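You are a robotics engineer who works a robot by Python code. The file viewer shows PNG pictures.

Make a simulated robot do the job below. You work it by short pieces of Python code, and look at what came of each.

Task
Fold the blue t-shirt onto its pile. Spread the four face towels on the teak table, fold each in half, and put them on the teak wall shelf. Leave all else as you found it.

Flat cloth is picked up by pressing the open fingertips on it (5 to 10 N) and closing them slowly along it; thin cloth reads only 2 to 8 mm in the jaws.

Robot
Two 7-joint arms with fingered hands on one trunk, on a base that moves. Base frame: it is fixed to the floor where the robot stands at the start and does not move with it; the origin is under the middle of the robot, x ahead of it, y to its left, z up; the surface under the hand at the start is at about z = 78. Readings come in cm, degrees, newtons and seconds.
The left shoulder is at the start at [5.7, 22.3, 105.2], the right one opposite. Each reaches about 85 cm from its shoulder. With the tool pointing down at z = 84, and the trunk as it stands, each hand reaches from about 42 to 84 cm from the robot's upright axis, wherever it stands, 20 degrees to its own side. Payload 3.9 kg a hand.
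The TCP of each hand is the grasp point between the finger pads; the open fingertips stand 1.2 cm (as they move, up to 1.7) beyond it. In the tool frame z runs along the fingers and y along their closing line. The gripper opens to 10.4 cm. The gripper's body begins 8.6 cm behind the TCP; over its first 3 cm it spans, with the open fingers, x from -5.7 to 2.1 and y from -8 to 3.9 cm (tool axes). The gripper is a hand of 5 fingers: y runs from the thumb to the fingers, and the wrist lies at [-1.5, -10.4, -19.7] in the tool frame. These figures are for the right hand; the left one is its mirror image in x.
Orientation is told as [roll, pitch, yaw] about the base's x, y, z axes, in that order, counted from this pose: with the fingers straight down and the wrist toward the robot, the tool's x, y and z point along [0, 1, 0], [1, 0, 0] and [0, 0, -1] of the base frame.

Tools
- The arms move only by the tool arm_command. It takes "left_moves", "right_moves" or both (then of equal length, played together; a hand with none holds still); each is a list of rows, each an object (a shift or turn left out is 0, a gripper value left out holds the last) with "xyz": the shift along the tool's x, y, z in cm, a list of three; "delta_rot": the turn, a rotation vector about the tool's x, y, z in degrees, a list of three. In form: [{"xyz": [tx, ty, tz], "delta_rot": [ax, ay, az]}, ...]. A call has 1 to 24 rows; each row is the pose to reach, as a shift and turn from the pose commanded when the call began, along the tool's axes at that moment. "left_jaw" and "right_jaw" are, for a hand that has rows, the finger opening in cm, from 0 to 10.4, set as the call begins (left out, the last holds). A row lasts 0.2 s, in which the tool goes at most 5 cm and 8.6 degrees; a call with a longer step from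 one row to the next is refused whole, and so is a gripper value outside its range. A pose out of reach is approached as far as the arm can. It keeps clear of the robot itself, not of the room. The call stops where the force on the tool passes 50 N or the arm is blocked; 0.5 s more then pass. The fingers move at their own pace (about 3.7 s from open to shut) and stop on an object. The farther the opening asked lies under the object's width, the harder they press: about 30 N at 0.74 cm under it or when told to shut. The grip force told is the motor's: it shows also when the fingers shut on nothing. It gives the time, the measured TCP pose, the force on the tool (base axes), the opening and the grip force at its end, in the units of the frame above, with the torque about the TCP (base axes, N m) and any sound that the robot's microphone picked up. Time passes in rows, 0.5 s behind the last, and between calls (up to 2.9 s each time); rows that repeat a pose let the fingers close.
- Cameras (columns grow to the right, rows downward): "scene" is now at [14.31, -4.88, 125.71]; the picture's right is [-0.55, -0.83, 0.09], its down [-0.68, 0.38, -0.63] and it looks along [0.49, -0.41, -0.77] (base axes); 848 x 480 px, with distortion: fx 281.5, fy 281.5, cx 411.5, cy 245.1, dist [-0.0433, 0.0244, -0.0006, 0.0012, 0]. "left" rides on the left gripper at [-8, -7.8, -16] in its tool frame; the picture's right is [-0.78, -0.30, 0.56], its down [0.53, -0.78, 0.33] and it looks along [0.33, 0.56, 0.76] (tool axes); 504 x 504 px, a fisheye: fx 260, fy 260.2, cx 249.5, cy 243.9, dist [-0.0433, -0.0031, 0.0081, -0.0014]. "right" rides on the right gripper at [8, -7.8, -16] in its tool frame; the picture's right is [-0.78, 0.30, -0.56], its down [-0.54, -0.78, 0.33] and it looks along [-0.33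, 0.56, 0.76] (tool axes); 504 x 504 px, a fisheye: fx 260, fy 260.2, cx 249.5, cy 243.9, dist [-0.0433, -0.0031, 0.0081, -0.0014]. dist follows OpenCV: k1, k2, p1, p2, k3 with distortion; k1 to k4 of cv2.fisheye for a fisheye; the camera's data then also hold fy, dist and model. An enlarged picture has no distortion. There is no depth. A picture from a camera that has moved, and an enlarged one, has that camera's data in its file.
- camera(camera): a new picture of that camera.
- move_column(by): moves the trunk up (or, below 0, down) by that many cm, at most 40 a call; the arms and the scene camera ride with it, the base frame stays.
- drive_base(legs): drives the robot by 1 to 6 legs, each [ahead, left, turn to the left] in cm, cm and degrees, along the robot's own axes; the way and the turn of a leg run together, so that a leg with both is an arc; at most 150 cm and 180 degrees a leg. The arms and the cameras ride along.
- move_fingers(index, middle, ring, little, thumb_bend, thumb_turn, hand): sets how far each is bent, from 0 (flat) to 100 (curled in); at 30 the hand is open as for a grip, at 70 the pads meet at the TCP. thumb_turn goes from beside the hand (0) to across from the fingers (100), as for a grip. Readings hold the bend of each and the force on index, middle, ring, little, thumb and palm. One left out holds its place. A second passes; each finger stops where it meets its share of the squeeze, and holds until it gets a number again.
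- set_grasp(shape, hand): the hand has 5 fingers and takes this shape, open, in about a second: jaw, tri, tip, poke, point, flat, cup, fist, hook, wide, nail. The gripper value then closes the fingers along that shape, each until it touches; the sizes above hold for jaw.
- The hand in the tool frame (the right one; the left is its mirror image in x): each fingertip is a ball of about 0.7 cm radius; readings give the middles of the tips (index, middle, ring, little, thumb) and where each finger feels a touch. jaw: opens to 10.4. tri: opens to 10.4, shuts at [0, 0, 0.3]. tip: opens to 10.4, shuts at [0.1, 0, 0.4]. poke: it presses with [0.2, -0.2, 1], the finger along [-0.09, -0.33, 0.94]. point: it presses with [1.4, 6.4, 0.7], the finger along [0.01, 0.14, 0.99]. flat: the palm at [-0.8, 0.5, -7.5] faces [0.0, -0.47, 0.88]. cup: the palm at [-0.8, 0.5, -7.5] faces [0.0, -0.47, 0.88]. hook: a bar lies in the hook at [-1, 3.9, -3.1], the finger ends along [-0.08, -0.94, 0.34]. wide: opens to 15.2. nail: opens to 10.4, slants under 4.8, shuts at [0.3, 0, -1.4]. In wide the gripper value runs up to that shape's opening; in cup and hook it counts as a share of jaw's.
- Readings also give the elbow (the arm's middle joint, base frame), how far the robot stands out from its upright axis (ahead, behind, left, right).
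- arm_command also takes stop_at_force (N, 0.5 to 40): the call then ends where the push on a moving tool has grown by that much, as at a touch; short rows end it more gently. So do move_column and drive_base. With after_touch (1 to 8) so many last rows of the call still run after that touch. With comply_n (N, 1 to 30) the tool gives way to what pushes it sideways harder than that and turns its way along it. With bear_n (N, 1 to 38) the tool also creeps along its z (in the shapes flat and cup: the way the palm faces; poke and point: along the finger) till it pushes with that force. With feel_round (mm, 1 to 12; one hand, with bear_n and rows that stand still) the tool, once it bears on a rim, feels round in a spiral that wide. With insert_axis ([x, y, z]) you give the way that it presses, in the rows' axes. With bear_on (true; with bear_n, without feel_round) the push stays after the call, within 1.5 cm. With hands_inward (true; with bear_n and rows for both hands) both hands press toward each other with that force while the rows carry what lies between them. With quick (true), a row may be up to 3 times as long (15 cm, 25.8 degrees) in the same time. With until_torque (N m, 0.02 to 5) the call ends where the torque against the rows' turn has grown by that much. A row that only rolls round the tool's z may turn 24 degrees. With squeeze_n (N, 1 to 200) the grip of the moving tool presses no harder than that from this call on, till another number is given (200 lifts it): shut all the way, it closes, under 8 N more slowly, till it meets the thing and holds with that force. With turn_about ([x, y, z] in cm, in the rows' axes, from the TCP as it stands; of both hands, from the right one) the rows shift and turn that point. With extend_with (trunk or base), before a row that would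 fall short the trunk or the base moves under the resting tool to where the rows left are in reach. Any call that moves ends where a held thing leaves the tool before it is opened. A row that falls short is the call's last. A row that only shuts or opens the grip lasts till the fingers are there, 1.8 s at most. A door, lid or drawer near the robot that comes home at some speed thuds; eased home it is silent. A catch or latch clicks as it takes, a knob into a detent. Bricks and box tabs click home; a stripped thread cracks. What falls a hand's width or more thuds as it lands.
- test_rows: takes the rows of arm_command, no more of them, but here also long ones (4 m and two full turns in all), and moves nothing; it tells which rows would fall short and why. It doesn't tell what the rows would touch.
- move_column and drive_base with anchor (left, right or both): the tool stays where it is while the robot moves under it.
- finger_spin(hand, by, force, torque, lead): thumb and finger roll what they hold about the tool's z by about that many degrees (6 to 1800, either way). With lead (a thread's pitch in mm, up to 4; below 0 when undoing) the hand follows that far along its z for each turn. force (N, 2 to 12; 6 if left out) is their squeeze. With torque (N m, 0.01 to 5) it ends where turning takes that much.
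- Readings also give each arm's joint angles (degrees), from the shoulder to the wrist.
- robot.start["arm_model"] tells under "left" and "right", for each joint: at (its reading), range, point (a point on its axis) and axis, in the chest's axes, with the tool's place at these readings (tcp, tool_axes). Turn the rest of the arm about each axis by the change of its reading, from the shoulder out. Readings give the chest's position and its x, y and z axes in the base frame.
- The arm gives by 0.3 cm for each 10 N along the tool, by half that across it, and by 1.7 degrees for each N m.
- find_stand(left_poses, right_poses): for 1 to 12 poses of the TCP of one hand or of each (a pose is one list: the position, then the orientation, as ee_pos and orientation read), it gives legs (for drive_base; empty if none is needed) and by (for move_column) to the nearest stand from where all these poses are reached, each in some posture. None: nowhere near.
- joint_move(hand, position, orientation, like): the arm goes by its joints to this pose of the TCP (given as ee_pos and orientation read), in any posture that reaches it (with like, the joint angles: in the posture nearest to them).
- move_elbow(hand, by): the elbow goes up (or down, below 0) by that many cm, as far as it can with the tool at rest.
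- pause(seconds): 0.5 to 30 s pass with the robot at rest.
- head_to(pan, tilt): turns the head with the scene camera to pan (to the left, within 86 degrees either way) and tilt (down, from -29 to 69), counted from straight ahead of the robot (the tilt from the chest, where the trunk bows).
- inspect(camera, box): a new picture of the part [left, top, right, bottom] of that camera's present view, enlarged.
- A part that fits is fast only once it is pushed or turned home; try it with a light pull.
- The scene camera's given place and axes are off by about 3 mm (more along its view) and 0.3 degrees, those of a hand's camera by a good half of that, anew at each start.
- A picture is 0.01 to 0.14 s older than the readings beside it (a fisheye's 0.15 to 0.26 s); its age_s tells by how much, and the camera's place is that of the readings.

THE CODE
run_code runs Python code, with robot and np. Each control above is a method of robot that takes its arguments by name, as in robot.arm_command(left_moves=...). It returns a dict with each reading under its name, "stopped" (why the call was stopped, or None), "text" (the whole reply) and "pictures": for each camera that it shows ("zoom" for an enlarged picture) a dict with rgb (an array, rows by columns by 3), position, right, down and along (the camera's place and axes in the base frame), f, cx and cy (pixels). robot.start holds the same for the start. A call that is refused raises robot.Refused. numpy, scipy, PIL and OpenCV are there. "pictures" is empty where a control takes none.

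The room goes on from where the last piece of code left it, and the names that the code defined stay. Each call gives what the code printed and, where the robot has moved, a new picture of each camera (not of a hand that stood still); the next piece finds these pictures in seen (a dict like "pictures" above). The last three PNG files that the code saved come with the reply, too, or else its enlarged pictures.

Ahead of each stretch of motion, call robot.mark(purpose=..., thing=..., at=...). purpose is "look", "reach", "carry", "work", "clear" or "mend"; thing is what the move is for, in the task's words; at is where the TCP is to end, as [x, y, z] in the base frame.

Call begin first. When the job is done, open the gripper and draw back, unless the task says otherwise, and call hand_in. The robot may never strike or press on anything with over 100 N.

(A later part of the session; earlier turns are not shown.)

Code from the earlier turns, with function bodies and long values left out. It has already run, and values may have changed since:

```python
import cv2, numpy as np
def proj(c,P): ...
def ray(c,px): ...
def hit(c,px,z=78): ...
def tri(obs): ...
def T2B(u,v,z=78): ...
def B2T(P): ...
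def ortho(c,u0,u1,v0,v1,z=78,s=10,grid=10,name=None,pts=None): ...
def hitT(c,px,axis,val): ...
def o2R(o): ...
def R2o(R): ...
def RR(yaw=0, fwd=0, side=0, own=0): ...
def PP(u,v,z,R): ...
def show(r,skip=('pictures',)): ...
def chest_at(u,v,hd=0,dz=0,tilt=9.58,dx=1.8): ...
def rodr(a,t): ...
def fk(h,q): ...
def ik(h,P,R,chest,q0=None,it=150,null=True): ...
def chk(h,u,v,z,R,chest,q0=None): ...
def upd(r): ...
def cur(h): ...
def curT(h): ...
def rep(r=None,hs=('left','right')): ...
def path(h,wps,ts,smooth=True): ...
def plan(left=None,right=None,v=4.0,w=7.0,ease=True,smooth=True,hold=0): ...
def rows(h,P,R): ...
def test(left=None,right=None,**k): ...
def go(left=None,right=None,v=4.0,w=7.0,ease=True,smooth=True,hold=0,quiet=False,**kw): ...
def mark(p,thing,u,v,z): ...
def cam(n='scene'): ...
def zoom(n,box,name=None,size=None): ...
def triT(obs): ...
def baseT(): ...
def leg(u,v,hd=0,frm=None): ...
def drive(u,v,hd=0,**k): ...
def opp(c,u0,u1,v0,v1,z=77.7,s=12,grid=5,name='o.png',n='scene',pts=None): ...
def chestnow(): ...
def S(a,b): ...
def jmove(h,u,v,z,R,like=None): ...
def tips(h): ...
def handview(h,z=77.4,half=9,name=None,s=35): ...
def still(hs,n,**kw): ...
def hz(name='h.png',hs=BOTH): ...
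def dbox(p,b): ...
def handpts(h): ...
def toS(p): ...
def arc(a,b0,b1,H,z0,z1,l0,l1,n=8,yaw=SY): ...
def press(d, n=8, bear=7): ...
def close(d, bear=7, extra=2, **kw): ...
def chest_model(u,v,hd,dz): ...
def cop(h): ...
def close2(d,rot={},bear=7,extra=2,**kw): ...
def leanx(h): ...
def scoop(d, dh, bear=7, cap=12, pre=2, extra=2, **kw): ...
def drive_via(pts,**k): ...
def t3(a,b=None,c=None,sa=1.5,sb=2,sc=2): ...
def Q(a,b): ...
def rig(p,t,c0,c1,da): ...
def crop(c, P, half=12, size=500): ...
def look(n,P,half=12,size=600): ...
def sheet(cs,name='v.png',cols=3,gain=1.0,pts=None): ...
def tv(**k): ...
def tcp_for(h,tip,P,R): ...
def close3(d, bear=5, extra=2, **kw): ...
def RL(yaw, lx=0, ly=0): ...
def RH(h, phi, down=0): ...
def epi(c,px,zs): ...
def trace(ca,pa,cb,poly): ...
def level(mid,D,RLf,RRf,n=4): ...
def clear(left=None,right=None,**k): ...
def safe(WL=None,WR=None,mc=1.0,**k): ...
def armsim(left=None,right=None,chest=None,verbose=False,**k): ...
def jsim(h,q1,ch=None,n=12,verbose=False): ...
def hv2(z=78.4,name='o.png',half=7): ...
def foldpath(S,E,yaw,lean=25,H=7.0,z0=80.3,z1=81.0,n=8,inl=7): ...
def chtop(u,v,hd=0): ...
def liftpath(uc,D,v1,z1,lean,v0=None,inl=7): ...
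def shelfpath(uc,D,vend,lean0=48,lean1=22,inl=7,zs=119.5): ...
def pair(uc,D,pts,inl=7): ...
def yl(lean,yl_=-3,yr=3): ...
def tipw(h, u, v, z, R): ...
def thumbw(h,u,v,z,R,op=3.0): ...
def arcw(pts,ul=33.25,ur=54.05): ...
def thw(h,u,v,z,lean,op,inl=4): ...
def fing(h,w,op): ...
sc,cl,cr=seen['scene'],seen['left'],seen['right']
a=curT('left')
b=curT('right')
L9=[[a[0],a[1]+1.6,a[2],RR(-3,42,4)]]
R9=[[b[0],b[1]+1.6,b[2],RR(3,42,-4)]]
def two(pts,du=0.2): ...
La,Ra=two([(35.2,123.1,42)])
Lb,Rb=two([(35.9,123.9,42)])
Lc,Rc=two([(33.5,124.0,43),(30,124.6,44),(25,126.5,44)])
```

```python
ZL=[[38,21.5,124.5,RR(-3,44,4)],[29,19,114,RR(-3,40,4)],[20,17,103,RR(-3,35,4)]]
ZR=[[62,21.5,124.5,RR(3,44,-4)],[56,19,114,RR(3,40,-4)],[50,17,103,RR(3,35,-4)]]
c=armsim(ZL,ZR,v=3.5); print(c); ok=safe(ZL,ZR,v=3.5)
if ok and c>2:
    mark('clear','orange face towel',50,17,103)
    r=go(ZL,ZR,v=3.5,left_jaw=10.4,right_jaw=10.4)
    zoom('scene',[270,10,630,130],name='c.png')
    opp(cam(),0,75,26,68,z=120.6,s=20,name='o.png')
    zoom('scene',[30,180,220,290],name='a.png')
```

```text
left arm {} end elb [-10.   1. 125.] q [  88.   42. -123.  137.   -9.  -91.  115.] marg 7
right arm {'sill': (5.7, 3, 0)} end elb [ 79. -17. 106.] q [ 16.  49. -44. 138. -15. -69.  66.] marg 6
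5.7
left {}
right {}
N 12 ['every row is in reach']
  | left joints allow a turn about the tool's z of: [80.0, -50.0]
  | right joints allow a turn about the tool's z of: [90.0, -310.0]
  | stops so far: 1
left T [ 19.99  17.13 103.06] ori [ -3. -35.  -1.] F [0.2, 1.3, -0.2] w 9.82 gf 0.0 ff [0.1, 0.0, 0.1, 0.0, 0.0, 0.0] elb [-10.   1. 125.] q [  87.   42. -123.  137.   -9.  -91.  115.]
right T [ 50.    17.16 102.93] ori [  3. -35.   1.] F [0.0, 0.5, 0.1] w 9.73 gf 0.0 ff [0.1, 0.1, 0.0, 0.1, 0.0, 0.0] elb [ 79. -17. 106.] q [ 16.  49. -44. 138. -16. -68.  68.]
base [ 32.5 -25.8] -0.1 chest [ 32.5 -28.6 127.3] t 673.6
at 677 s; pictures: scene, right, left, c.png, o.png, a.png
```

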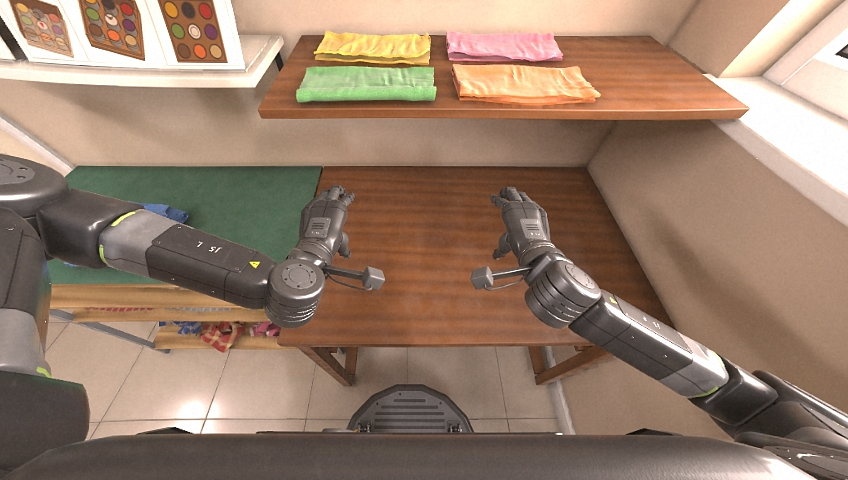

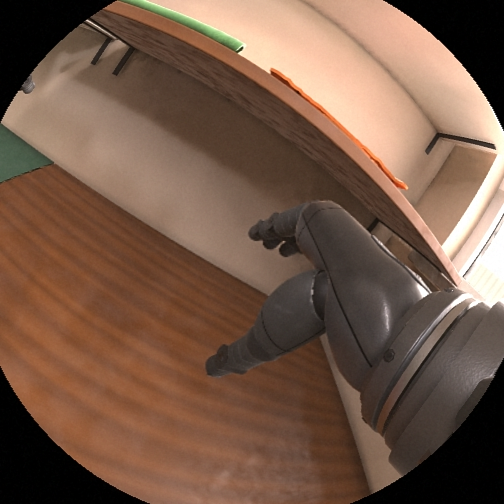

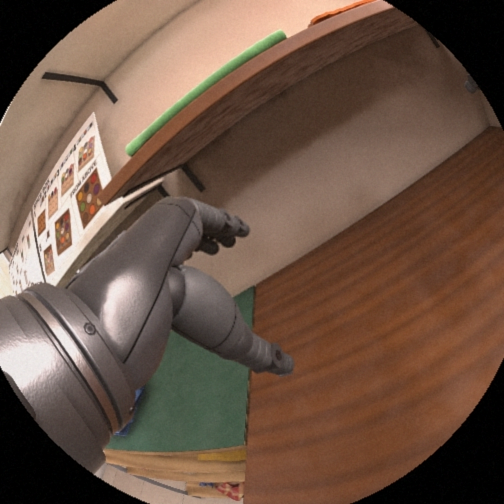

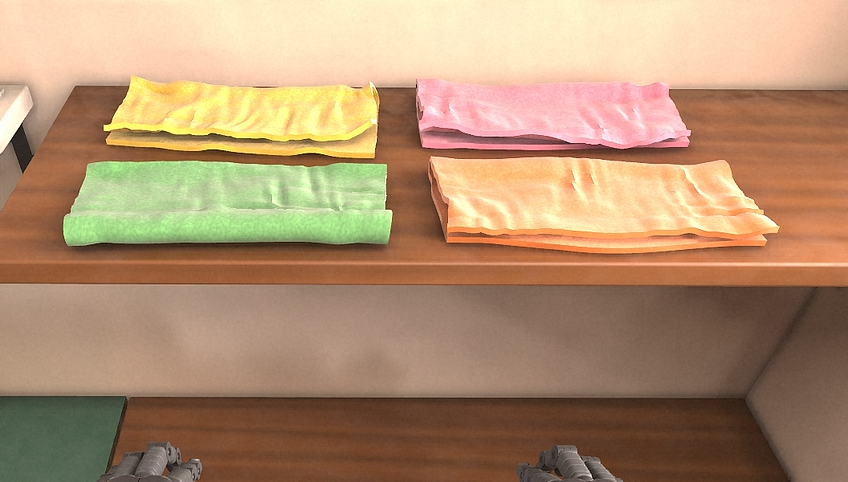

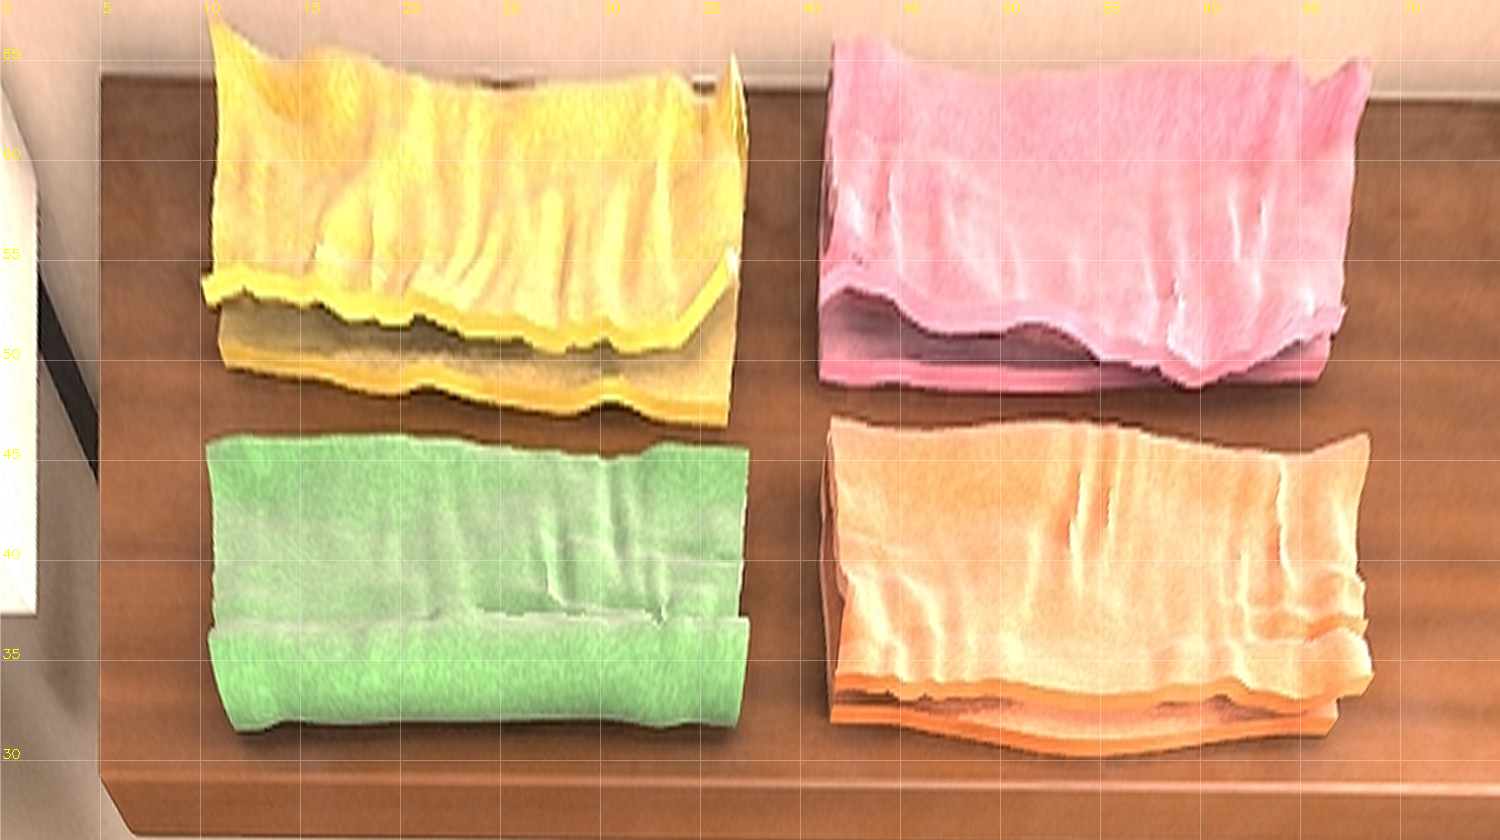

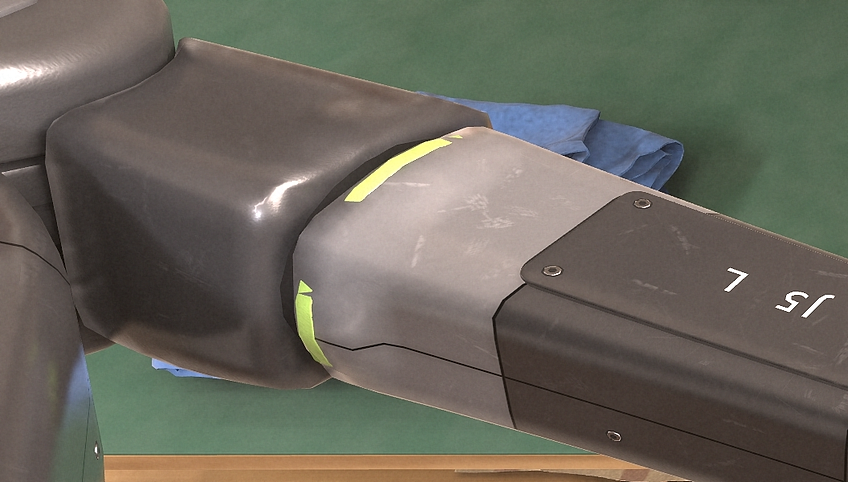

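Request:
hand_in()

```text
Handed in.
```

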